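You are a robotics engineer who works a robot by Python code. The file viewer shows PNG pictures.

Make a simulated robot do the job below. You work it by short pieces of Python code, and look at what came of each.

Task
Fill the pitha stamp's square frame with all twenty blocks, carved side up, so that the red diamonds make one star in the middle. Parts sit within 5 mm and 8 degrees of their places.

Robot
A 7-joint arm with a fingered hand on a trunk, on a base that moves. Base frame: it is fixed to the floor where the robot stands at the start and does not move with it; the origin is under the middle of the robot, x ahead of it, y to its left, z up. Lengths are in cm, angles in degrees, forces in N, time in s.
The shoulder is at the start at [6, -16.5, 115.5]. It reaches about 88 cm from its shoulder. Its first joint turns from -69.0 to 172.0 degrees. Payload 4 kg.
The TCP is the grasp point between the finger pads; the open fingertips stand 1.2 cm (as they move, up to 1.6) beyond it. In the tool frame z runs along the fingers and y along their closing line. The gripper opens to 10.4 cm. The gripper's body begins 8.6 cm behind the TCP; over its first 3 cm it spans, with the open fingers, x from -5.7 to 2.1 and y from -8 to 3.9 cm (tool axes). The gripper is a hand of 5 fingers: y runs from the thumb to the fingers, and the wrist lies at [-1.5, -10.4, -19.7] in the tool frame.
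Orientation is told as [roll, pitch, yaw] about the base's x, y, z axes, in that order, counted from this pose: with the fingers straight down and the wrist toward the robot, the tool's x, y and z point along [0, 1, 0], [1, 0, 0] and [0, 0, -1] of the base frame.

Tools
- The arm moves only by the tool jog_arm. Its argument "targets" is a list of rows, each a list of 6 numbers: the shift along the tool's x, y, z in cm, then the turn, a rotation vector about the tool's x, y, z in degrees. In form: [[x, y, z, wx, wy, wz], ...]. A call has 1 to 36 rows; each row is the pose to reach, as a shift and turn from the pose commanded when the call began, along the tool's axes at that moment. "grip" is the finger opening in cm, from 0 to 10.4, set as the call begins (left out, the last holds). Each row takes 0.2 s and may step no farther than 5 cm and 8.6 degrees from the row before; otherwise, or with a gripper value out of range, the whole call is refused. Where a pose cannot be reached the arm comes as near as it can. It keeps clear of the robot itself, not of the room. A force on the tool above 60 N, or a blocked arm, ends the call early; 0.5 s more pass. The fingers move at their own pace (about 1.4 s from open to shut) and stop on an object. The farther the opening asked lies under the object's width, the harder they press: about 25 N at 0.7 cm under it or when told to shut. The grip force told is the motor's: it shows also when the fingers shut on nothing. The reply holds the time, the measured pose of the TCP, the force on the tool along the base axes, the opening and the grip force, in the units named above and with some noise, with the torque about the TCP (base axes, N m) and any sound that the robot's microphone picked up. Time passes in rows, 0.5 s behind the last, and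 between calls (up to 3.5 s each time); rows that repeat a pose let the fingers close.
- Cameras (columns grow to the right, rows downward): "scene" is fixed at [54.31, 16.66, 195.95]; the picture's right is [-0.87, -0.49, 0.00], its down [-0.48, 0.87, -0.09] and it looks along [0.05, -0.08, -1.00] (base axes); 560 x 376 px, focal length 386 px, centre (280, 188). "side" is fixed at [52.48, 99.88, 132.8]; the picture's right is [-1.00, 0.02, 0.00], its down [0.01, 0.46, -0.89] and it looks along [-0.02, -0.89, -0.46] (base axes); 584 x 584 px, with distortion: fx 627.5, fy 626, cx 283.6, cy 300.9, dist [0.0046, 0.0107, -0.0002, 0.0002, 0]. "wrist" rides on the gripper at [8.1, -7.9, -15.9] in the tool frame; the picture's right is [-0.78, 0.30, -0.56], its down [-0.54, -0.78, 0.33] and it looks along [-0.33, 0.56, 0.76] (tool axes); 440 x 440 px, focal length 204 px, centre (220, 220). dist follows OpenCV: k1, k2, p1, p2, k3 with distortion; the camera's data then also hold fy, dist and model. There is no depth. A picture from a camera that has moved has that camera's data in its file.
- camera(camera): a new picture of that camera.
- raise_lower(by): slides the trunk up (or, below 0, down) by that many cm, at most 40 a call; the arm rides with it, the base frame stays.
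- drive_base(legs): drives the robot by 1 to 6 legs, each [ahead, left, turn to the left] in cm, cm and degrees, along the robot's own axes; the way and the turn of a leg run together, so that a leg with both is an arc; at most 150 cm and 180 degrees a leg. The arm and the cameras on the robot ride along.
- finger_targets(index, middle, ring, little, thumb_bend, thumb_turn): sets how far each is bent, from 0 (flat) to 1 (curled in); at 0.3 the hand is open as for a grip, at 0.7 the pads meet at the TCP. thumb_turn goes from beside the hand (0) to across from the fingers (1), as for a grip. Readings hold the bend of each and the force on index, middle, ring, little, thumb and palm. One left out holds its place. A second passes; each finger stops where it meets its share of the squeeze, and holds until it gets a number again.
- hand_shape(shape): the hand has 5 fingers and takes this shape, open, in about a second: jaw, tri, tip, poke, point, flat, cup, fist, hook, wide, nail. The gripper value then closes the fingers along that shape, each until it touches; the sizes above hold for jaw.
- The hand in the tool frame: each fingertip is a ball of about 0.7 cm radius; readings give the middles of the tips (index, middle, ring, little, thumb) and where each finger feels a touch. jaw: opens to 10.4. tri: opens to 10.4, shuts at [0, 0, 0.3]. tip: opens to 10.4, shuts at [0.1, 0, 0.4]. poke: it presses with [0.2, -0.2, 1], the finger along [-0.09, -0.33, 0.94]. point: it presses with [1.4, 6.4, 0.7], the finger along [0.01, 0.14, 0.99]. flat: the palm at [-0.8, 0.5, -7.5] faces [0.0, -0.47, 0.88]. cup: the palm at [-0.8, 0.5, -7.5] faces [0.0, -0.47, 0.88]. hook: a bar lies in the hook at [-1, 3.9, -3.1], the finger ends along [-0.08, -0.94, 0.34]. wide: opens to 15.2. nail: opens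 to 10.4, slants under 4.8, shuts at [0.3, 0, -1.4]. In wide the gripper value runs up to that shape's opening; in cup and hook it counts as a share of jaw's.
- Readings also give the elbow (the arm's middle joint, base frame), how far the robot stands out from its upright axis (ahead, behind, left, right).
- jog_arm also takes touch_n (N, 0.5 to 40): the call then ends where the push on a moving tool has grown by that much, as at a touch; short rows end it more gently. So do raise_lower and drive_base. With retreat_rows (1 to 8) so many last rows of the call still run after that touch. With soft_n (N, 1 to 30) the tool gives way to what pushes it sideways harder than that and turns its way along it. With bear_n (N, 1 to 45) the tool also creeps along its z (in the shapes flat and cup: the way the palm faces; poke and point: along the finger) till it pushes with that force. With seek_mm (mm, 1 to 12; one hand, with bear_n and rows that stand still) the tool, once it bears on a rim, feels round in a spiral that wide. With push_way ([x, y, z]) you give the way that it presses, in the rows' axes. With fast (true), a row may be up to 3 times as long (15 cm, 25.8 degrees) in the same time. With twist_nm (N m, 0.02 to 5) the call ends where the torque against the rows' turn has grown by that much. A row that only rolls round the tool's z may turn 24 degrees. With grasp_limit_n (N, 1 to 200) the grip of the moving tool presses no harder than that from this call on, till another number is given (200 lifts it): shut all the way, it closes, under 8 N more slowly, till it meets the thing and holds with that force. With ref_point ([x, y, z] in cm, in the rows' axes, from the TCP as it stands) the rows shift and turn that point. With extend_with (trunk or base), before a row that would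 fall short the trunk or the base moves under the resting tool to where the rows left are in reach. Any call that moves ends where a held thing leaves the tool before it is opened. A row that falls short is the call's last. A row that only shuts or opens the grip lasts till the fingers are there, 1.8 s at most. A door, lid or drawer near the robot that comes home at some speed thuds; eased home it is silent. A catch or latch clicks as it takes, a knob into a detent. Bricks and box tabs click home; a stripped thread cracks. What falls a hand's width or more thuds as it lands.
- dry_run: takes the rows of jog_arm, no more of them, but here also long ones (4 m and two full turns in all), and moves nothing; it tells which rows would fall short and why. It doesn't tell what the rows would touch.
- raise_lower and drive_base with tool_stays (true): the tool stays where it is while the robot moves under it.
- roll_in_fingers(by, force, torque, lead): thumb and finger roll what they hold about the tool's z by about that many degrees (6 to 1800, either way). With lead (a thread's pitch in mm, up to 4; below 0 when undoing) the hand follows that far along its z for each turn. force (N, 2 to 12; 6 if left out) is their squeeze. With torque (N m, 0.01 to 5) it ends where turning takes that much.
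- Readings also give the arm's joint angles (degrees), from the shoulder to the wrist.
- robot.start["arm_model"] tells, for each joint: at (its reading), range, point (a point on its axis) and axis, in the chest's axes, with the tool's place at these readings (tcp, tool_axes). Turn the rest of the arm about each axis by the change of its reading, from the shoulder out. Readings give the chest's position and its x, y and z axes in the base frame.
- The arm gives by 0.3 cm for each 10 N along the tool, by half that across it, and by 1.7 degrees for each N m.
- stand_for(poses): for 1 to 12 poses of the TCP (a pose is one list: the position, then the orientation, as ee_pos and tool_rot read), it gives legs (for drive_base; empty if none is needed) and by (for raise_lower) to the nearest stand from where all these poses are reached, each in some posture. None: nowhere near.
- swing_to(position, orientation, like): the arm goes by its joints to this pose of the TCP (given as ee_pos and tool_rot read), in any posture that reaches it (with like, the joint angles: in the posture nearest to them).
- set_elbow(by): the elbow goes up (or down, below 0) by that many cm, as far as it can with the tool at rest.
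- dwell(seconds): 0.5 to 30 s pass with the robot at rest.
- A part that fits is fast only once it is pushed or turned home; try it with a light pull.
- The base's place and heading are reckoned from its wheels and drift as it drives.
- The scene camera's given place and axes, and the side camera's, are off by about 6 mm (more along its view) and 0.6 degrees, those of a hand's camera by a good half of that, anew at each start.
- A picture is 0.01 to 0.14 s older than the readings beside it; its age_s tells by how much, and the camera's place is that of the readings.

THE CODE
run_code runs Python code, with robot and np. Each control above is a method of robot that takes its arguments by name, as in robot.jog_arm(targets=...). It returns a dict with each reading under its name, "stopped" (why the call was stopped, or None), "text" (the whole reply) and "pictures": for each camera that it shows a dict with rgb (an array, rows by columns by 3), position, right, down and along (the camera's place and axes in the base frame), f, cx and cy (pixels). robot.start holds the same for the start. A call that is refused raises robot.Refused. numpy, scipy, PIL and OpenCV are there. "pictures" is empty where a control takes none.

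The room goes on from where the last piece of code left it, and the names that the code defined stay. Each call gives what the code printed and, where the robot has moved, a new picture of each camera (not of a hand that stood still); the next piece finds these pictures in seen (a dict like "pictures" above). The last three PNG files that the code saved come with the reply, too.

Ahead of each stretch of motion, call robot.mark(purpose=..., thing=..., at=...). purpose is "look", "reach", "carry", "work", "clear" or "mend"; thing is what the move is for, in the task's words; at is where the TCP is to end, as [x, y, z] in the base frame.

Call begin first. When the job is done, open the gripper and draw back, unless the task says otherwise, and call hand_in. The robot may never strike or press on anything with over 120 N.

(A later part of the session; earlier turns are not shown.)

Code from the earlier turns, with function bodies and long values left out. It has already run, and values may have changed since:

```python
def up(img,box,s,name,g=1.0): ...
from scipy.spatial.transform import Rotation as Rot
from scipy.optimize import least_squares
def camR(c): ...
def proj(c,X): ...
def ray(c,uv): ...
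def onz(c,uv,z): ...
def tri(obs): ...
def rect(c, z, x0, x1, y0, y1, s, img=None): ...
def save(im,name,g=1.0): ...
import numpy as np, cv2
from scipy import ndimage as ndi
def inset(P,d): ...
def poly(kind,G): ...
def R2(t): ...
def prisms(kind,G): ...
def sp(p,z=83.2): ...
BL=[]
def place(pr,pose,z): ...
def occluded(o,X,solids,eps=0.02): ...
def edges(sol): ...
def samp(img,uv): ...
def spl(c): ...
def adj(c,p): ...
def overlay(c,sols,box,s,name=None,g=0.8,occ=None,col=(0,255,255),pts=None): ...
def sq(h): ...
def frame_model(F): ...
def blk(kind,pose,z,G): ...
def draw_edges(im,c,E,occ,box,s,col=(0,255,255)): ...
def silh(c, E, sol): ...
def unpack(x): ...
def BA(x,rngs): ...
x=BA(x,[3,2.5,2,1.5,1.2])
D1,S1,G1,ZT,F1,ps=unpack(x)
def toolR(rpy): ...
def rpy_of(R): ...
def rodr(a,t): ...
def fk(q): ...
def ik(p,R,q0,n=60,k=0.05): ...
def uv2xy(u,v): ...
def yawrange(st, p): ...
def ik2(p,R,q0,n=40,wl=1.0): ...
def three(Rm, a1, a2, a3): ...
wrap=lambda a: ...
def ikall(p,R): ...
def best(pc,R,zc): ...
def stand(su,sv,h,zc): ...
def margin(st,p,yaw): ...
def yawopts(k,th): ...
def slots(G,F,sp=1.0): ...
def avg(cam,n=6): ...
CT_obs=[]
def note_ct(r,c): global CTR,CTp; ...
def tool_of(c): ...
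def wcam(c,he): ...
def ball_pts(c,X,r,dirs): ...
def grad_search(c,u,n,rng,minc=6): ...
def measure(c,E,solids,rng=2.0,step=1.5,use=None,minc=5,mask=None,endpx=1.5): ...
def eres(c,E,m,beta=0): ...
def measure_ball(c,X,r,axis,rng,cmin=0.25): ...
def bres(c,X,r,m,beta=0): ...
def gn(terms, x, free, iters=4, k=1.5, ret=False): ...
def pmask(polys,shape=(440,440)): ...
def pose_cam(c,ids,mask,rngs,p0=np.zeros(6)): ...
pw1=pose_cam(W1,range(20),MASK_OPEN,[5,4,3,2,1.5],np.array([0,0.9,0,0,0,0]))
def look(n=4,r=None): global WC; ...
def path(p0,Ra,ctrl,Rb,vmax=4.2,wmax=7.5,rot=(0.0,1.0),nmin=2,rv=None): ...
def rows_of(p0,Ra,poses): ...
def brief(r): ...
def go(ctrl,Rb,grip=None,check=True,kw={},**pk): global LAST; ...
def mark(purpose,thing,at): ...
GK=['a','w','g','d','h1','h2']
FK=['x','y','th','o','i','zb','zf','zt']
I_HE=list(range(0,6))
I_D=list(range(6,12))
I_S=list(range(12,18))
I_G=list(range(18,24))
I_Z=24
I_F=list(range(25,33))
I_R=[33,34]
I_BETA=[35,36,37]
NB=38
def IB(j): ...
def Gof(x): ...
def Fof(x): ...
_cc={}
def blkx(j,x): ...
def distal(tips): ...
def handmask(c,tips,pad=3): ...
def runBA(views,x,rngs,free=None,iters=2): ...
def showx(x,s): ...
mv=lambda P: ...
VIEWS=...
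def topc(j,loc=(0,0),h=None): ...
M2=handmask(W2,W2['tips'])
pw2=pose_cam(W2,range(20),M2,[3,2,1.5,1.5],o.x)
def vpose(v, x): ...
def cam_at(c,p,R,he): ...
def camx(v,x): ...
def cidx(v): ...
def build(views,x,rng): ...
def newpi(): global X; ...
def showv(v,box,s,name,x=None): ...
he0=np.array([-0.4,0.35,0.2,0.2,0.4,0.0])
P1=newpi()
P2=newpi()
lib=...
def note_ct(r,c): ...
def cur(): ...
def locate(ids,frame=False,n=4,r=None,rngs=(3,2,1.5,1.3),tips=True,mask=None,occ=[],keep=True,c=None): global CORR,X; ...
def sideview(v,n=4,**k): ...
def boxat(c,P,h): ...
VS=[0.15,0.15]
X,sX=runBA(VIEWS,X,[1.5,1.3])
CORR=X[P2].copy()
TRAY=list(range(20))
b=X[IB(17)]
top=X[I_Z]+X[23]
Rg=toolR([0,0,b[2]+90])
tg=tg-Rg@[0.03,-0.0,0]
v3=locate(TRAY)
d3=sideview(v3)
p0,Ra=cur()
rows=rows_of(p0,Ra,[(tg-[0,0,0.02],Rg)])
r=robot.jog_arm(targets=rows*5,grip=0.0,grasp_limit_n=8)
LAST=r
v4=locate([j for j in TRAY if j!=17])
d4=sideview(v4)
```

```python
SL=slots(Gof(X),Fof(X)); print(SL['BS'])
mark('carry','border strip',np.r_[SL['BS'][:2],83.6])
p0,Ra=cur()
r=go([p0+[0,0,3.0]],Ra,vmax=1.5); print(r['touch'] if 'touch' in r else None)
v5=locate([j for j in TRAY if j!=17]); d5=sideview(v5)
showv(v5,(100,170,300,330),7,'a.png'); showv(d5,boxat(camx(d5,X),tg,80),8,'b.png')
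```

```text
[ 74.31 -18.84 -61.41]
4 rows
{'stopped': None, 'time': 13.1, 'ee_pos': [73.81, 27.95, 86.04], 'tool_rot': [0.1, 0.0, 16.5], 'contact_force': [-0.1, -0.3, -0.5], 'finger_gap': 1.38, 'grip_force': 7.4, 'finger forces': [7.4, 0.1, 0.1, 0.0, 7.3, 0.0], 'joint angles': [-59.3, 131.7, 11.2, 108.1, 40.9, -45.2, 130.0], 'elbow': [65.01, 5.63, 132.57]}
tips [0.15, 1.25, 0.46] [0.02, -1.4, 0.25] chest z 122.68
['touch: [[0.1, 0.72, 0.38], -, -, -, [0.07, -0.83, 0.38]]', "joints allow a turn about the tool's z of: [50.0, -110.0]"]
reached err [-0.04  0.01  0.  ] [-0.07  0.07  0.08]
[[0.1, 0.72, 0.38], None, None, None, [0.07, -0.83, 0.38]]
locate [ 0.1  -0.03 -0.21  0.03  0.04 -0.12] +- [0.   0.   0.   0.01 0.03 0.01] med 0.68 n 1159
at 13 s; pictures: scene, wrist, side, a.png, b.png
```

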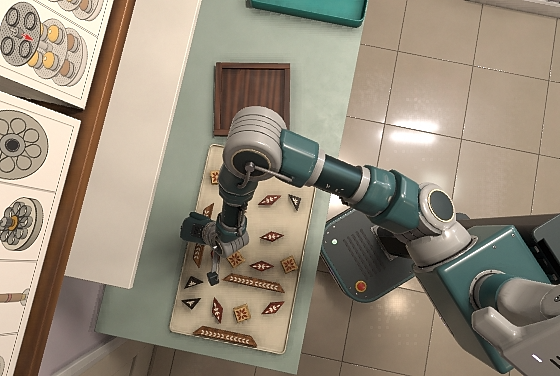

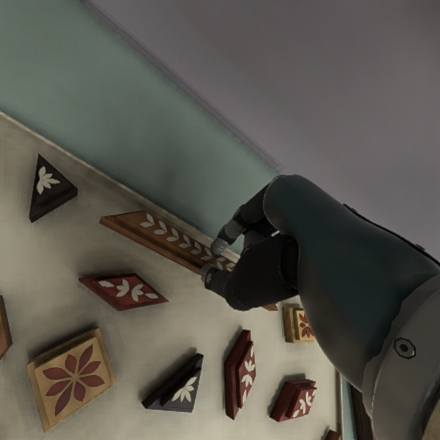

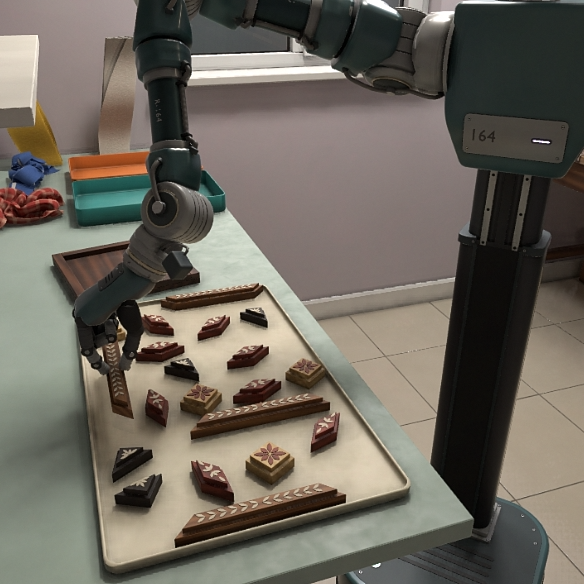

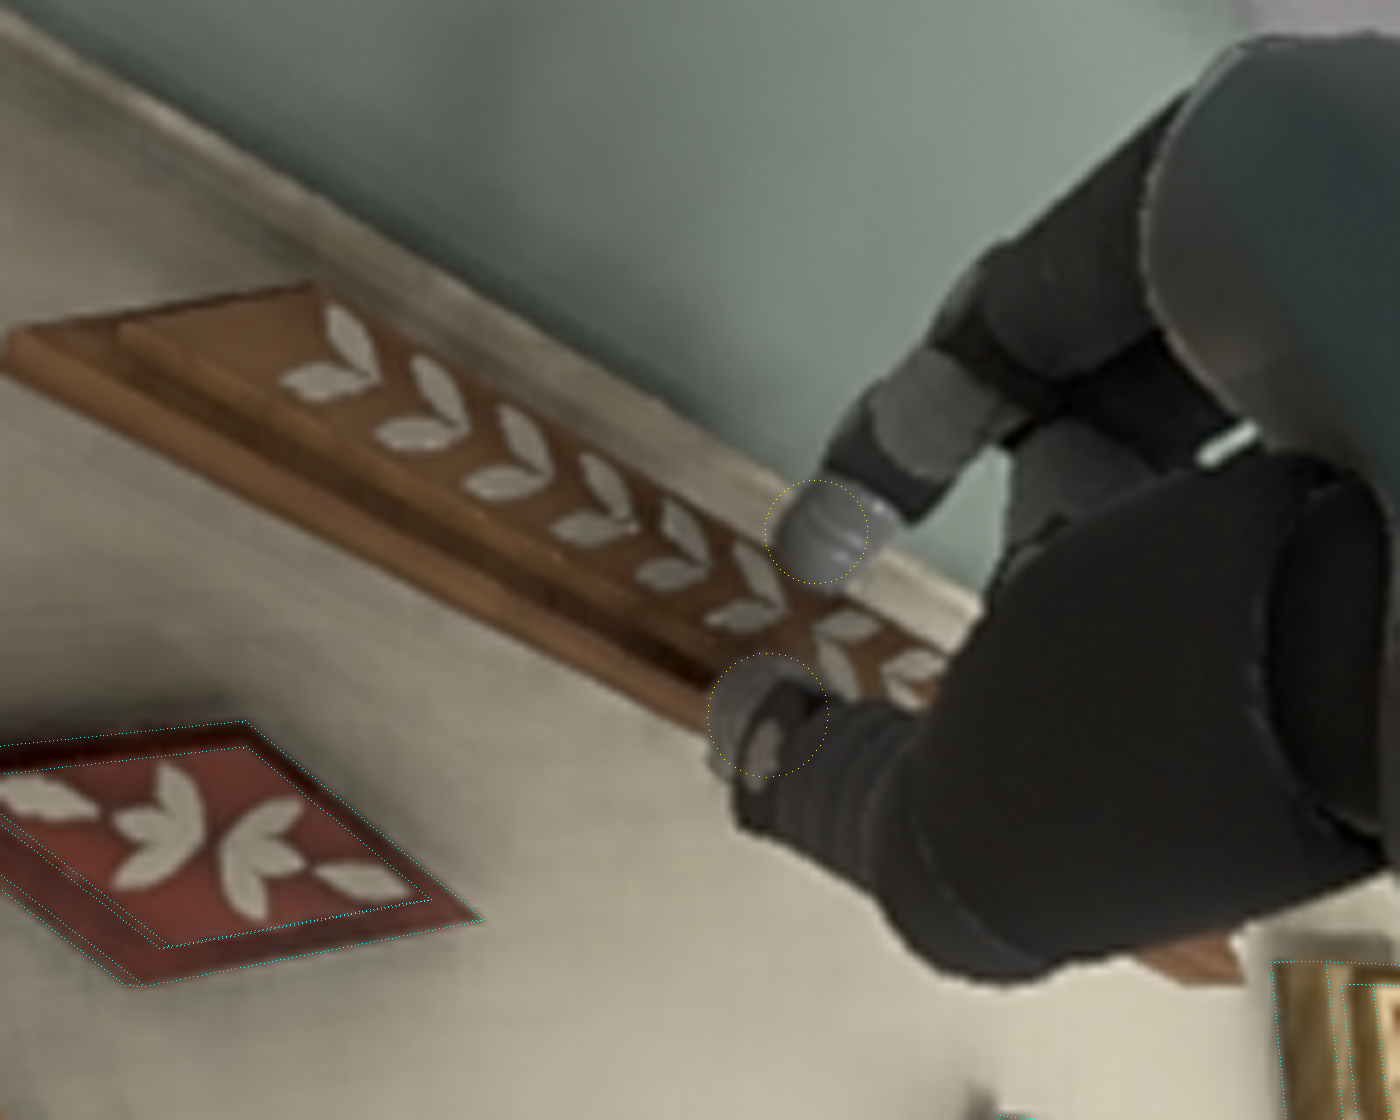

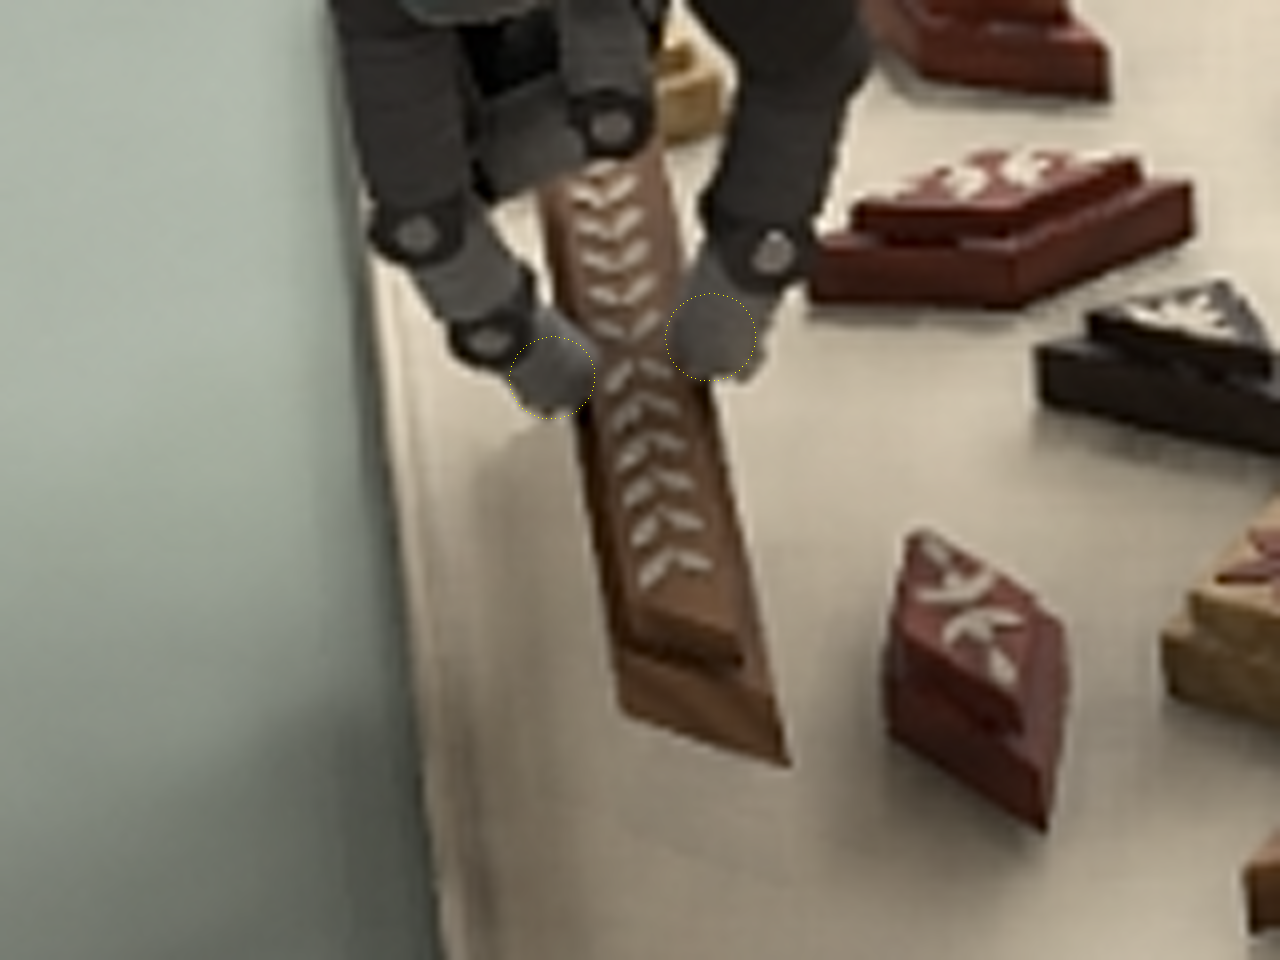

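```python
for v in (v4,v5): v['tips']=None
d3['brs']=1.2; VIEWS.append(d3)
VS=[0.1,0.1]
X,sX=runBA(VIEWS,X,[1.3,1.3]); showx(X,sX); CORR=X[v5['pi']].copy()
def rectblk(v,j,hx,hy,s=40,dz=0.02):
    c=camx(v,X); p=X[IB(j)]; xs=(np.arange(2*hx*s)+0.5)/s-hx; ys=(np.arange(2*hy*s)+0.5)/s-hy
    Xg,Yg=np.meshgrid(xs,ys); P=np.stack([Xg.ravel(),Yg.ravel()],1)@R2(p[2]).T+p[:2]
    uv=proj(c,np.c_[P,np.full(len(P),X[I_Z]+X[23]+dz)])
    return samp(spl(c),uv).reshape(len(ys),len(xs),3)
ims=[np.hstack([rectblk(v,j,3.5,2) for v,j in L]) for L in ([(v3,4),(VIEWS[3],4),(v5,4),(v3,2)],[(v3,9),(VIEWS[3],9),(v5,9),(VIEWS[2],10)],[(v3,14),(VIEWS[3],14),(v3,13),(VIEWS[3],13)])]
ims.append(rectblk(v3,17,14,1.5)); ims.append(rectblk(VIEWS[3],17,14,1.5)); ims.append(rectblk(VIEWS[2],18,14,1.5))
save(np.vstack(ims),'a.png',0.7)
```

```text
1.3 med 0.55 he [-0.54  0.39  0.58  0.18  0.18 -0.04] G [ 4.23  2.44  0.06  0.44  1.35  2.06 80.5 ]
1.3 med 0.55 he [-0.55  0.4   0.59  0.2   0.18 -0.05] G [ 4.23  2.44  0.06  0.44  1.35  2.06 80.51]
he [-0.549  0.402  0.586  0.201  0.181 -0.05 ] +- [0.022 0.021 0.026 0.048 0.046 0.085]
side [-0.205 -0.039 -0.11   0.052  0.123  0.318] +- [0.13  0.12  0.08  0.012 0.014 0.095]
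scene [ 0.035 -0.81   0.591 -0.68  -0.651  0.205] +- [0.328 0.205 0.171 0.096 0.16  0.097]
G,zt [ 4.233  2.436  0.059  0.445  1.351  2.061 80.515] +- [0.007 0.005 0.001 0.001 0.003 0.004 0.05 ]
F [ 81.688 -14.709  28.627  11.418   9.722  80.102  81.124  82.256] +- [0.087 0.087 0.104 0.019 0.017 0.053 0.053 0.051]
r,beta [ 0.688  0.744 -0.11  -0.033  0.068] +- [0.008 0.007 0.016 0.015 0.028]
at 13 s; pictures: a.png
```

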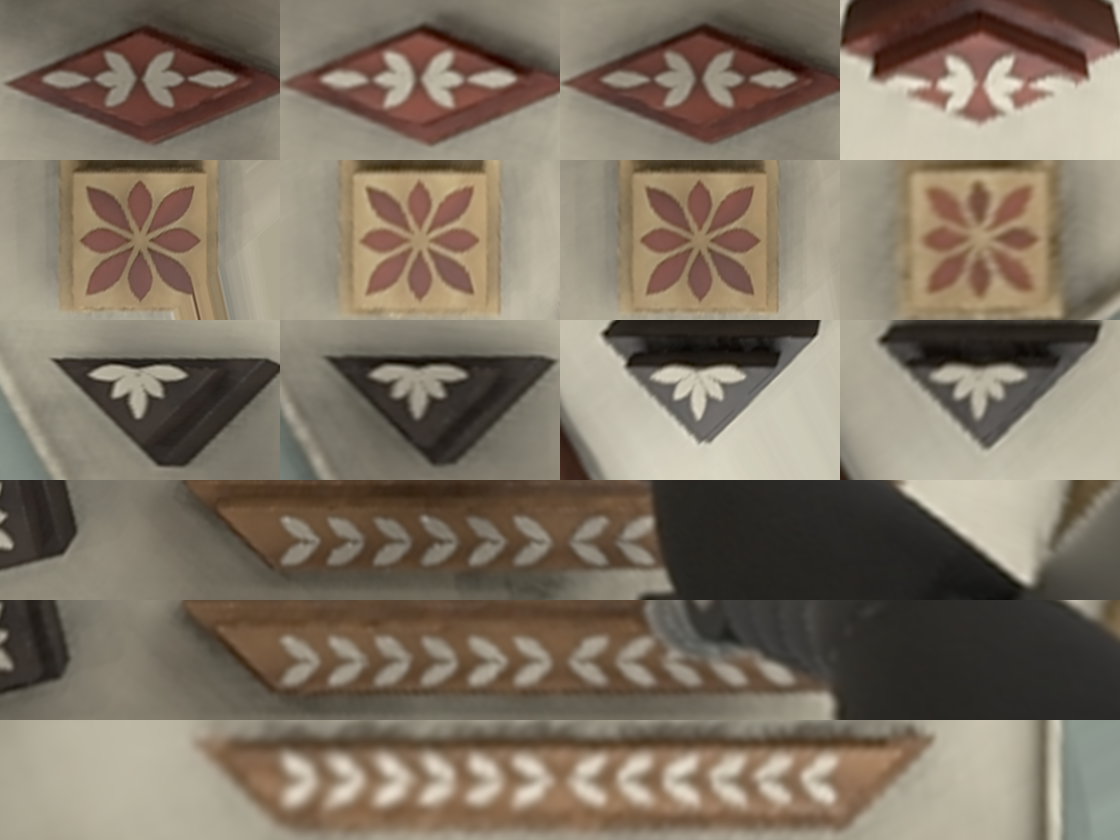

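```python
lib=r'''
from scipy.spatial import cKDTree
def blk6(kind,G):
    sol=prisms(kind,G); E,T=edges(sol); return sol,E,T
def cam_in(c,t,R):
    q=dict(c); q['position']=R.T@(np.asarray(c['position'])-t)
    for k in ('right','down','along'): q[k]=R.T@np.asarray(c[k])
    return q
def pose3(p,z): return np.r_[p[:2],z],Rot.from_euler('z',p[2],degrees=True).as_matrix()
def measure_carv(c,kind,G,hc,rng,mask=None,occ=None):
    # c: camera in the block's own frame
    P,N=CARV[kind]; P3=np.c_[P,np.full(len(P),G['h2']+hc)]; o=np.asarray(c['position'])
    if ((P3-o)@c['along']).min()<3: return None
    u=proj(c,P3); H,Wd=c['rgb'].shape[:2]; ok=(u[:,0]>4)&(u[:,0]<Wd-4)&(u[:,1]>4)&(u[:,1]<H-4)
    if mask is not None: ok&=~mask[np.clip(u[:,1].astype(int),0,H-1),np.clip(u[:,0].astype(int),0,Wd-1)]
    if occ: ok&=~occluded(o,P3,occ)
    tg=proj(c,P3+0.01*np.c_[-N[:,1],N[:,0],0*N[:,0]])-u; n=np.stack([tg[:,1],-tg[:,0]],1); n/=np.linalg.norm(n,axis=1)[:,None]
    sc=((proj(c,P3+0.01*np.c_[N,0*N[:,0]])-u)*n).sum(1)*100; n*=np.sign(sc)[:,None]; sc=np.abs(sc)
    ok&=sc>4.5
    if ok.sum()<6: return None
    P,u,n,sc=P[ok],u[ok],n[ok],sc[ok]; s=np.arange(-rng-0.5,rng+0.51,0.125)
    pr=samp(spl(c),u[:,None]+n[:,None]*s[None,:,None]); pr=pr[:,:,1] if kind=='S' else -pr[:,:,1:].mean(2)
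    g=pr[:,8:]-pr[:,:-8]; s=s[4:-4]
    pk=np.zeros_like(g,bool); pk[:,1:-1]=(g[:,1:-1]>=g[:,:-2])&(g[:,1:-1]>g[:,2:])
    q=np.maximum(g,0)*pk*np.exp(-0.5*(s/(0.7*rng))**2); j=np.clip(q.argmax(1),1,len(s)-2); ar=np.arange(len(j))
    a,b,cc=g[ar,j-1],g[ar,j],g[ar,j+1]; off=s[j]+0.125*0.5*(a-cc)/np.minimum(a-2*b+cc,-1e-6); ok=(q[ar,j]>0)&(b>6)
    if ok.sum()<6: return None
    return dict(P=P[ok],n=n[ok],uv=(u+n*off[:,None])[ok],w=(np.minimum(b/25,1)*np.minimum(sc/14,1)**0.5*0.8)[ok],miss=1-ok.mean())
def cres(c,m,z):
    d=((proj(c,np.c_[m['P'],np.full(len(m['P']),z)])-m['uv'])*m['n']).sum(1)
    return (d-(d*m['w']).sum()/m['w'].sum()*(len(d)>40))*m['w']
'''
open('lib13.py','w').write(lib); exec(lib)
def make_templates(hc):
    out={}; vis=[]
    for kind,L,hx,hy in (('D',[(v3,4),(VIEWS[3],4),(v5,4)],3,1.5),('S',[(VIEWS[3],9),(v5,9)],2,2),('T',[(v3,14),(v3,13),(VIEWS[3],13)],2,1.5),('B',[(v3,17),(VIEWS[3],17)],8,1.5)):
        A=[]
        tp=inset(poly(kind,Gof(X)),X[21]+0.03); s=40
        msk=np.zeros((int(2*hy*s),int(2*hx*s)),np.uint8); cv2.fillPoly(msk,[np.round(((tp+[hx,hy])*s-0.5)*16).astype(np.int32)],1,shift=4)
        for v,j in L:
            im=rectblk(v,j,hx,hy,dz=hc); ch=-im[:,:,1] if kind=='S' else im[:,:,1:].mean(2)
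            if kind=='B': ch[:,320:]=ch[:,:320][:,::-1]
            lo,hi=np.percentile(ch[msk>0],[15,90]); A.append(np.clip((ch-lo)/(hi-lo),-0.2,1.2))
        A=np.mean(A,0); A=(A+A[:,::-1])/2
        if kind!='T': A=(A+A[::-1])/2
        if kind=='S': A=(A+A.T)/2
        A=ndi.gaussian_filter(A*msk,0.8); B=cv2.resize(A,None,fx=4,fy=4,interpolation=cv2.INTER_CUBIC); Bm=(B>0.5).astype(np.uint8)
        gy,gx=np.gradient(ndi.gaussian_filter(B,4)); P=[];N=[]
        for cn in cv2.findContours(Bm,cv2.RETR_LIST,cv2.CHAIN_APPROX_NONE)[0]:
            cn=cn[:,0]
            if len(cn)<60: continue
            for p in cn[::14]:
                n=-np.array([gx[p[1],p[0]],gy[p[1],p[0]]]); n/=np.linalg.norm(n)+1e-12
                f=lambda d: ndi.map_coordinates(B,[[p[1]+n[1]*d*160],[p[0]+n[0]*d*160]],order=1)[0]
                if max(f(0.08),f(0.14))<0.35 and min(f(-0.08),f(-0.14))>0.6: P.append((p+0.5+0.5*n)/160-[hx,hy]); N.append(n)
        out[kind]=(np.array(P),np.array(N)); im=cv2.cvtColor(np.clip(cv2.resize(A,None,fx=2,fy=2)*200,0,255).astype(np.uint8),cv2.COLOR_GRAY2RGB)
        for p in (np.array(P)+[hx,hy])*80: cv2.circle(im,(int(p[0]),int(p[1])),1,(255,0,0),-1)
        vis.append(im); print(kind,len(P))
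    Wd=max(i.shape[1] for i in vis); save(np.vstack([np.pad(i,((0,0),(0,Wd-i.shape[1]),(0,0))) for i in vis]),'a.png')
    return out
HC=0.06; CARV=make_templates(HC)
# effective height of the carving, per kind, from all wrist views and the side view
for kind in 'DSTB':
    T=[]
    for v in VIEWS:
        if v['kind']=='s': continue
        for j in v.get('ids',[]):
            if BL[j][0]!=kind: continue
            c=cam_in(camx(v,X),*pose3(X[IB(j)],X[I_Z])); m=measure_carv(c,kind,Gof(X),HC,1.5,v.get('mask'))
            if m: T.append(((lambda y,c=c,m=m: cres(c,m,X[23]+y[0])/0.25),[0],True))
    y,s,rr=gn(T,np.array([HC]),[0],ret=True); print(kind,y*10,s*10,len(T),np.median(np.abs(np.concatenate(rr))))
```

```text
D 136
S 155
T 71
B 463
D [1.2] [0.02] 28 0.3378124330811019
S [0.81] [0.03] 14 0.3365365076573811
T [0.76] [0.03] 13 0.7249859114377165
B [1.11] [0.02] 9 0.3259248286363913
at 13 s; pictures: a.png
```

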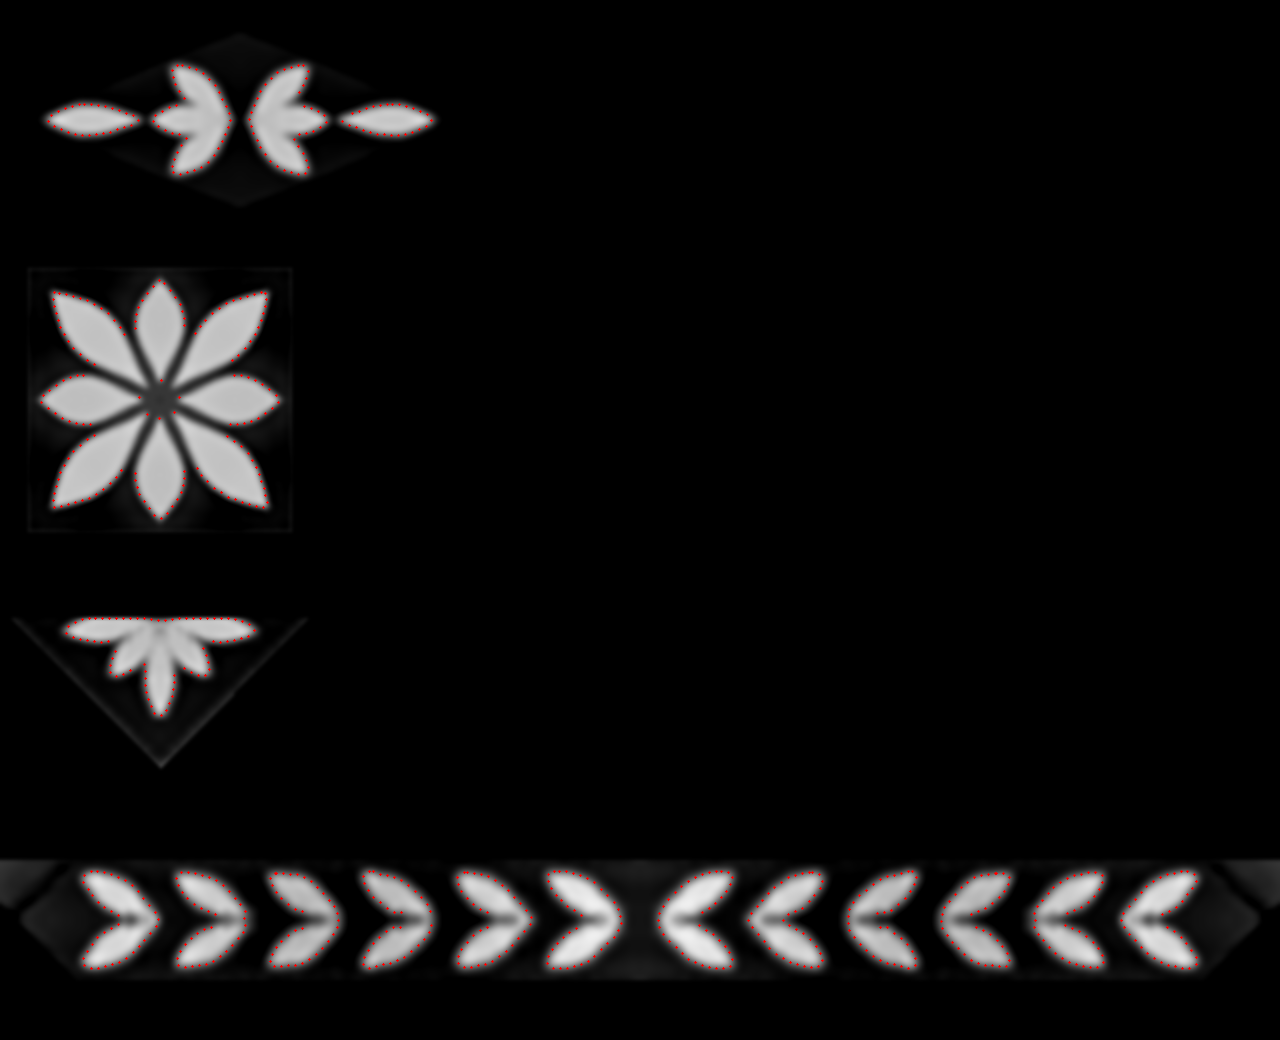

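```python
HC=0.11; CARV=make_templates(HC)
lib=r'''
def hand_spheres(tips):
    di,dt=distal(tips); S=[]
    def cap(a,ra,b,rb,n=8):
        for s in np.linspace(0,1,n): S.append((np.array(a,float)*(1-s)+np.array(b,float)*s,ra*(1-s)+rb*s))
    a=tips[0]-1.6*di; b=np.array([0.3,a[1]+1.1,-2.9]); cap(tips[0],0.8,a,1.0); cap(a,1.0,b,1.15); cap(b,1.15,(1,3.0,-7.5),1.3)
    a=tips[4]-2.0*dt; b=np.array([0,a[1]-0.5,-4.6]); cap(tips[4],0.9,a,1.1); cap(a,1.1,b,1.2); cap(b,1.3,(0,-1.5,-8.5),1.9)
    for x in (-1,-2.7,-4.3):
        cap((x,2.8,-7.5),1.3,(x,2.6,-3.2),1.2); cap((x,2.6,-3.2),1.2,(x,0,-3.2),1.1); cap((x,0,-3.2),1.1,(x,-0.7,-5.5),1.0)
    cap((-1.5,1,-9),4.2,(-1.5,-10.4,-19.7),5.5); cap((3,-8,-17),1.5,(8.1,-7.9,-16.5),2.8)
    return S
def ext_mask(c,p,R,tips):
    m=np.zeros(c['rgb'].shape[:2],np.uint8)
    for P,r in hand_spheres(tips):
        P=p+R@P; u=proj(c,P)[0]; z=(P-c['position'])@c['along']; cv2.circle(m,(int(u[0]),int(u[1])),int(c['f']*r/z+1.5),1,-1)
    return m>0
def fit_block(kind,t0,R0_,cams,sig=(0.5,0.5,0.15,3,3,8),rngs=(3,2,1.5,1.3),occ=[],edge=1.0,verbose=True,x0=None):
    # cams: list of (camera, mask, sigma scale); occ: solids in the map frame (only upright ones)
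    G=Gof(X); sol,E,Tg=blk6(kind,G); x=np.zeros(6) if x0 is None else np.array(x0,float); piv=np.array([0,0,G['h2']])
    def pose(x):
        R=R0_@Rot.from_rotvec(np.radians(x[3:])).as_matrix(); return t0+R0_@(x[:3]+piv)-R@piv,R
    for rng in rngs:
        T=[]; t,R=pose(x); sg=max(0.15*rng,0.25)
        yaw=np.degrees(np.arctan2(R[1,0],R[0,0])); oc=[((P-t[:2])@R2(yaw),z0-t[2],z1-t[2]) for P,z0,z1 in occ]
        for c,mask,k in cams:
            spl(c); cl=cam_in(c,t,R); rg=rng*(1 if c['f']<300 else 0.7)
            if edge>0:
                use=silh(cl,E,sol)
                if rng<=1.6: use=use|np.array([q[1]=='t' or (q[0]==0 and q[1]=='v') for q in Tg])
                m=measure(cl,E,sol+oc,rg,use=use,mask=mask,step=2)
                if m is not None: T.append(((lambda y,c=c,m=m,k=k: eres(cam_in(c,*pose(y)),E,m)/(sg*k)*edge),range(6),True))
            m=measure_carv(cl,kind,G,HC,min(rg,2.2),mask,oc)
            if m is not None: T.append(((lambda y,c=c,m=m,k=k: cres(cam_in(c,*pose(y)),m,G['h2']+HC)/(sg*k)),range(6),True))
        T.append(((lambda y: y/np.array(sig)),range(6),False))
        x,s,rr=gn(T,x,range(6),iters=2,ret=True)
    if verbose: print(' fit',kind,x,'+-',s,[(len(q),round(float(np.median(np.abs(q))),2)) for q in rr[:-1]])
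    return pose(x)
def draw_block(im,c,kind,t,R,box,s,col=(0,255,255),carv=True):
    sol,E,Tg=blk6(kind,Gof(X)); cl=cam_in(c,t,R); draw_edges(im,cl,E,sol,box,s,col)
    if carv:
        P=CARV[kind][0]; u=np.floor((proj(cl,np.c_[P,np.full(len(P),X[23]+HC)])-(max(int(box[0]),0),max(int(box[1]),0)))*s).astype(int)
        u=u[(u[:,0]>=0)&(u[:,1]>=0)&(u[:,0]<im.shape[1])&(u[:,1]<im.shape[0])]; im[u[:,1],u[:,0]]=(0,0,255)
    return im
def eul(R): return Rot.from_matrix(R).as_euler('xyz',degrees=True)
def inhand(v,d,kind,rel,sig=(0.3,0.3,0.1,3,3,5),occ=[],rngs=(3,2,1.5,1.3),**k):
    p,R=vpose(v,X); cams=[(camx(v,X),v['mask'],1)]
    if d is not None: c=camx(d,X); cams.append((c,ext_mask(c,p,R,v['c']['tips']),1.3))
    t,Rb=fit_block(kind,p+R@rel[0],R@rel[1],cams,sig=sig,occ=occ,rngs=rngs,**k)
    rel=(R.T@(t-p),R.T@Rb); print(' block at',t,eul(Rb),' top centre in tool',rel[0]+rel[1]@[0,0,X[23]])
    return rel
'''
open('lib14.py','w').write(lib); exec(lib)
p,R=vpose(v4,X); t,Rb=pose3(X[IB(17)],X[I_Z]); rel0=(R.T@(t-p),R.T@Rb); print(rel0[0]+rel0[1]@[0,0,X[23]])
rel4=inhand(v4,d4,'B',rel0); inhand(v4,None,'B',rel0,sig=(0.3,0.3,0.3,3,3,5))
inhand(v5,None,'B',rel4,sig=(0.3,0.3,0.3,3,3,5)); REL=inhand(v5,d5,'B',rel4)
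p,R=vpose(v5,X); box=(90,170,300,330); c=camx(v5,X); save(draw_block(overlay(c,None,box,6),c,'B',p+R@REL[0],R@REL[1],box,6),'b.png')
c=camx(d5,X); box=boxat(c,p,80); c2=dict(c,rgb=c['rgb']*np.where(ext_mask(c,p,R,v5['c']['tips'])[:,:,None],[1.6,1,1],1)); save(draw_block(overlay(c2,None,box,7),c,'B',p+R@REL[0],R@REL[1],box,7),'c.png')
```

```text
D 136
S 155
T 70
B 466
[0.02 0.03 0.4 ]
 fit B [ 0.01 -0.17 -0.01  0.34  0.06  0.18] +- [0.   0.   0.01 0.13 0.09 0.04] [(214, 0.4), (241, 0.43), (117, 0.29), (300, 0.23)]
 block at [73.72 28.08 80.51] [  0.34   0.06 -73.28]  top centre in tool [ 0.01 -0.14  0.41]
 fit B [ 0.02 -0.15 -0.07  0.18  0.24  0.2 ] +- [0.   0.01 0.02 0.15 0.21 0.09] [(215, 0.41), (241, 0.39)]
 block at [73.73 28.08 80.45] [  0.18   0.24 -73.26]  top centre in tool [-0.   -0.11  0.46]
 fit B [ 0.    0.06 -0.03 -2.3  -0.3   0.93] +- [0.01 0.01 0.02 0.16 0.24 0.11] [(226, 0.31), (229, 0.52)]
 block at [73.72 28.   83.52] [ -1.98  -0.2  -72.35]  top centre in tool [ 0.01 -0.07  0.43]
 fit B [-0.02  0.01  0.08 -1.73 -0.1   1.1 ] +- [0.   0.   0.01 0.13 0.08 0.04] [(225, 0.42), (228, 0.48), (109, 0.18), (284, 0.24)]
 block at [73.69 28.02 83.63] [ -1.4   -0.01 -72.19]  top centre in tool [ 0.03 -0.12  0.32]
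at 13 s; pictures: a.png, b.png, c.png
```

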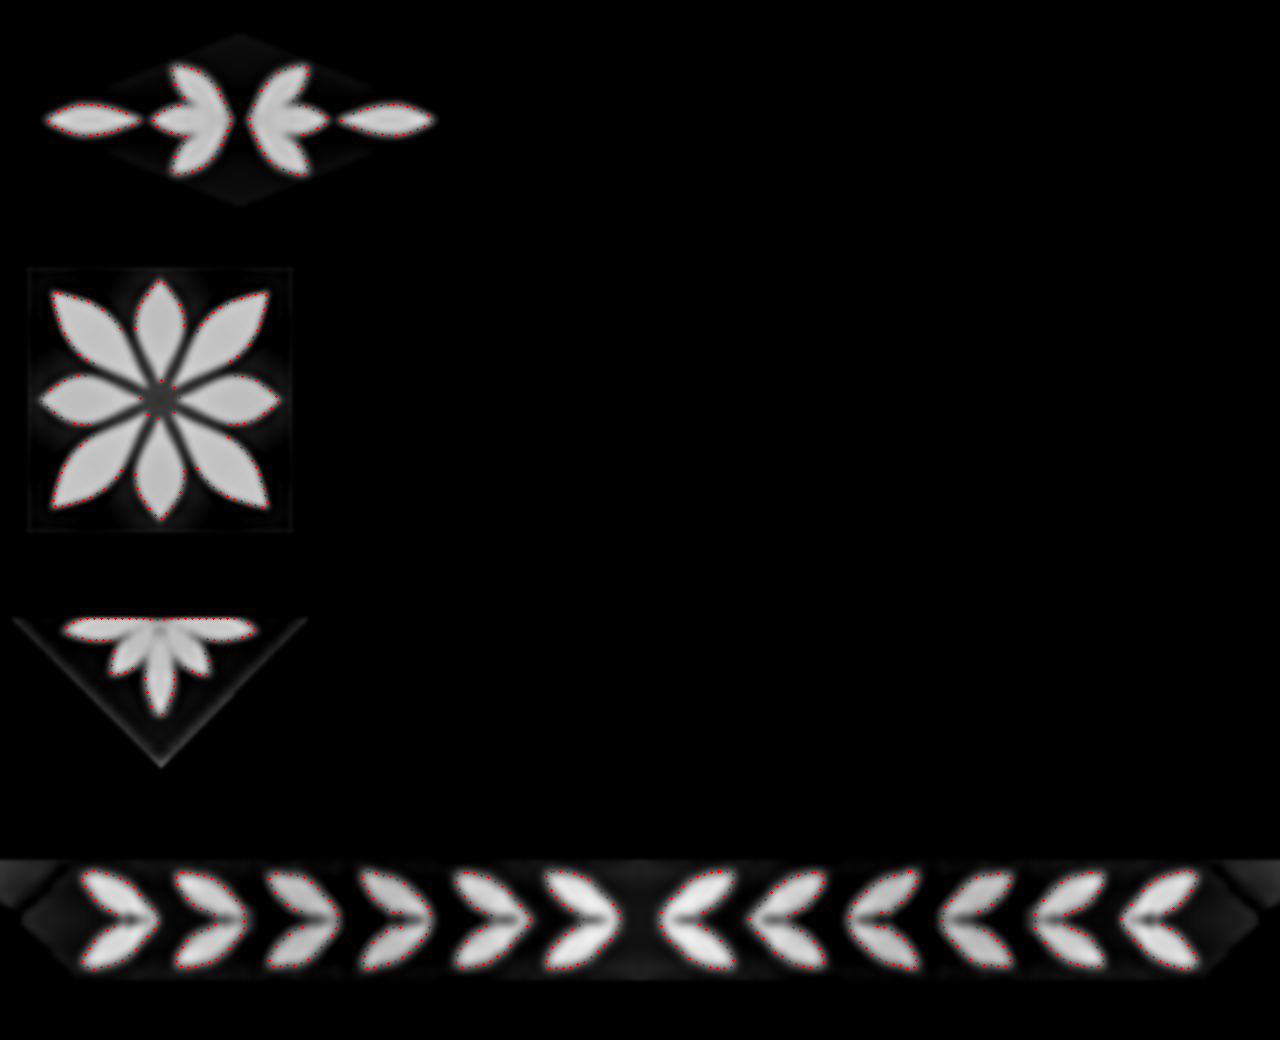

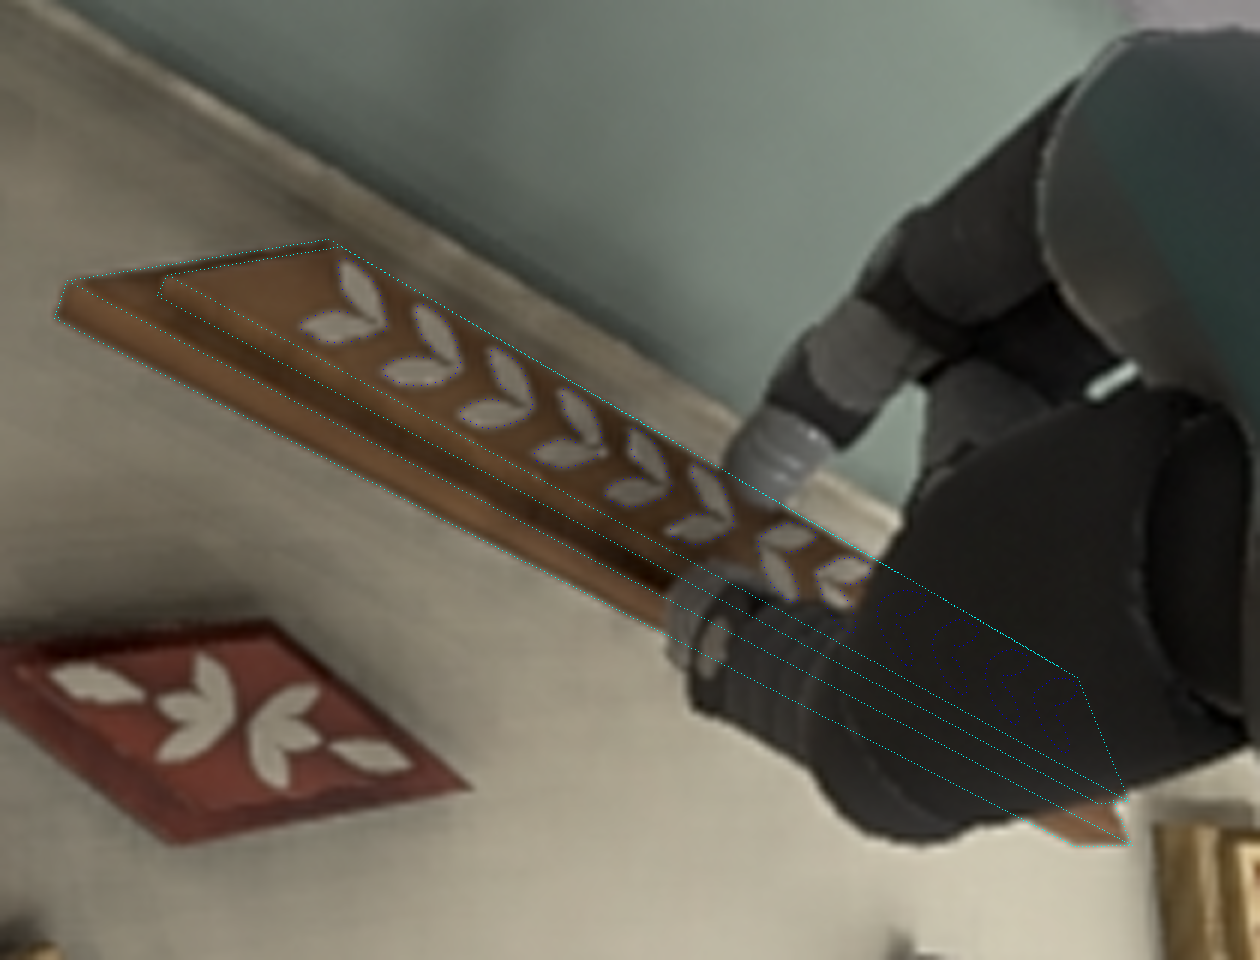

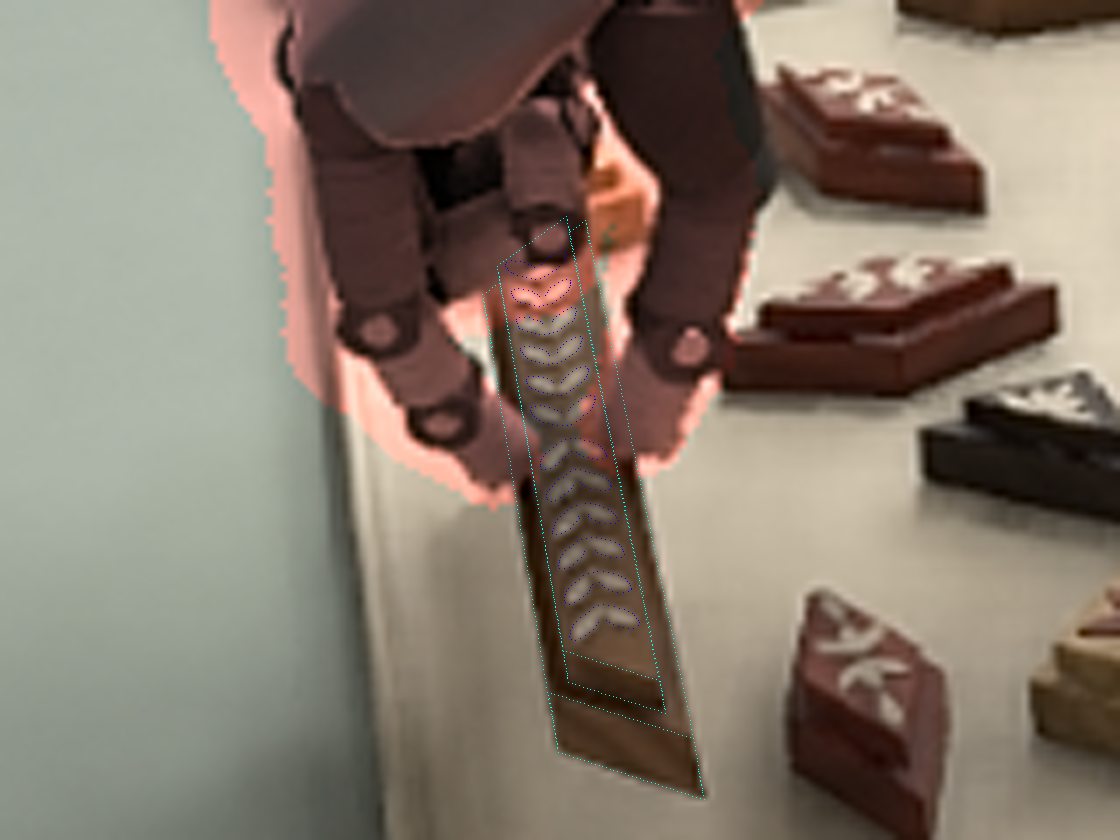

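```python
lib=r'''
def tool_for(pose,z,rel):
    t,Rb=pose3(pose,z); R=Rb@rel[1].T; return t-R@rel[0],R
def fr2(P):
    F=Fof(X); return (np.asarray(P)[...,:2]-[F['x'],F['y']])@R2(F['th'])
def frpose(p): return np.r_[fr2(p[:2]),wrap(p[2]-X[27])]
def unfr(p):
    F=Fof(X); return np.r_[R2(F['th'])@np.array(p[:2],float)+[F['x'],F['y']],wrap(p[2]+F['th'])]
def heldmask(c,kind,rel,pad=3):
    p,R=tool_of(c); cw=cam_at(c,p,R,X[I_HE]); m=np.zeros((440,440),np.uint8)
    P=np.vstack([np.c_[Q,np.full(len(Q),z)] for Q,z0,z1 in prisms(kind,Gof(X)) for z in (z0,z1)])
    u=proj(cw,(P@rel[1].T+rel[0])@R.T+p); cv2.fillConvexPoly(m,cv2.convexHull(np.round(u).astype(np.int32)),1)
    return cv2.dilate(m,np.ones((2*pad+1,)*2,np.uint8))>0
'''
open('lib15.py','w').write(lib); exec(lib)
TRAY.remove(17)
SL=slots(Gof(X),Fof(X)); ph,Rh=tool_for(SL['BS'],83.3,REL); p0,Ra=cur(); print(ph,rpy_of(Rh))
mark('carry','border strip',ph)
r=go([p0+[0,-3,4],ph+[0,3,4.5],ph],Rh,vmax=4.0)
c=look(4,r); v6=locate(TRAY,frame=True,c=c,mask=heldmask(c,'B',REL),tips=False,rngs=(5,4,3,2,1.5)); d6=sideview(v6)
showv(v6,(0,60,440,440),3,'a.png')
```

```text
[ 74.39 -18.73  85.69] [ 0.09 -1.29 27.35]
15 rows
{'stopped': None, 'time': 16.7, 'ee_pos': [74.4, -18.94, 85.96], 'tool_rot': [-0.1, -1.5, 27.2], 'contact_force': [0.2, -0.1, -0.2], 'finger_gap': 1.27, 'grip_force': 8.1, 'finger forces': [6.4, 0.0, 0.1, 0.1, 6.3, 0.0], 'joint angles': [72.5, 134.5, -122.6, 102.3, -54.0, 6.2, 144.3], 'elbow': [43.67, -31.23, 128.88]}
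tips [0.07, 1.09, 0.38] [0.06, -1.35, 0.24] chest z 122.96
['touch: [[0.11, 0.68, 0.41], -, -, -, [0.06, -0.77, 0.25]]', "joints allow a turn about the tool's z of: [210.0, -360.0]"]
reached err [-0.09 -0.25  0.15] [-0.11 -0.1  -0.27]
locate [ 0.19 -0.41 -0.06  0.12 -0.21  0.08] +- [0.   0.   0.01 0.02 0.02 0.01] med 0.69 n 794
at 17 s; pictures: scene, wrist, side, a.png
```

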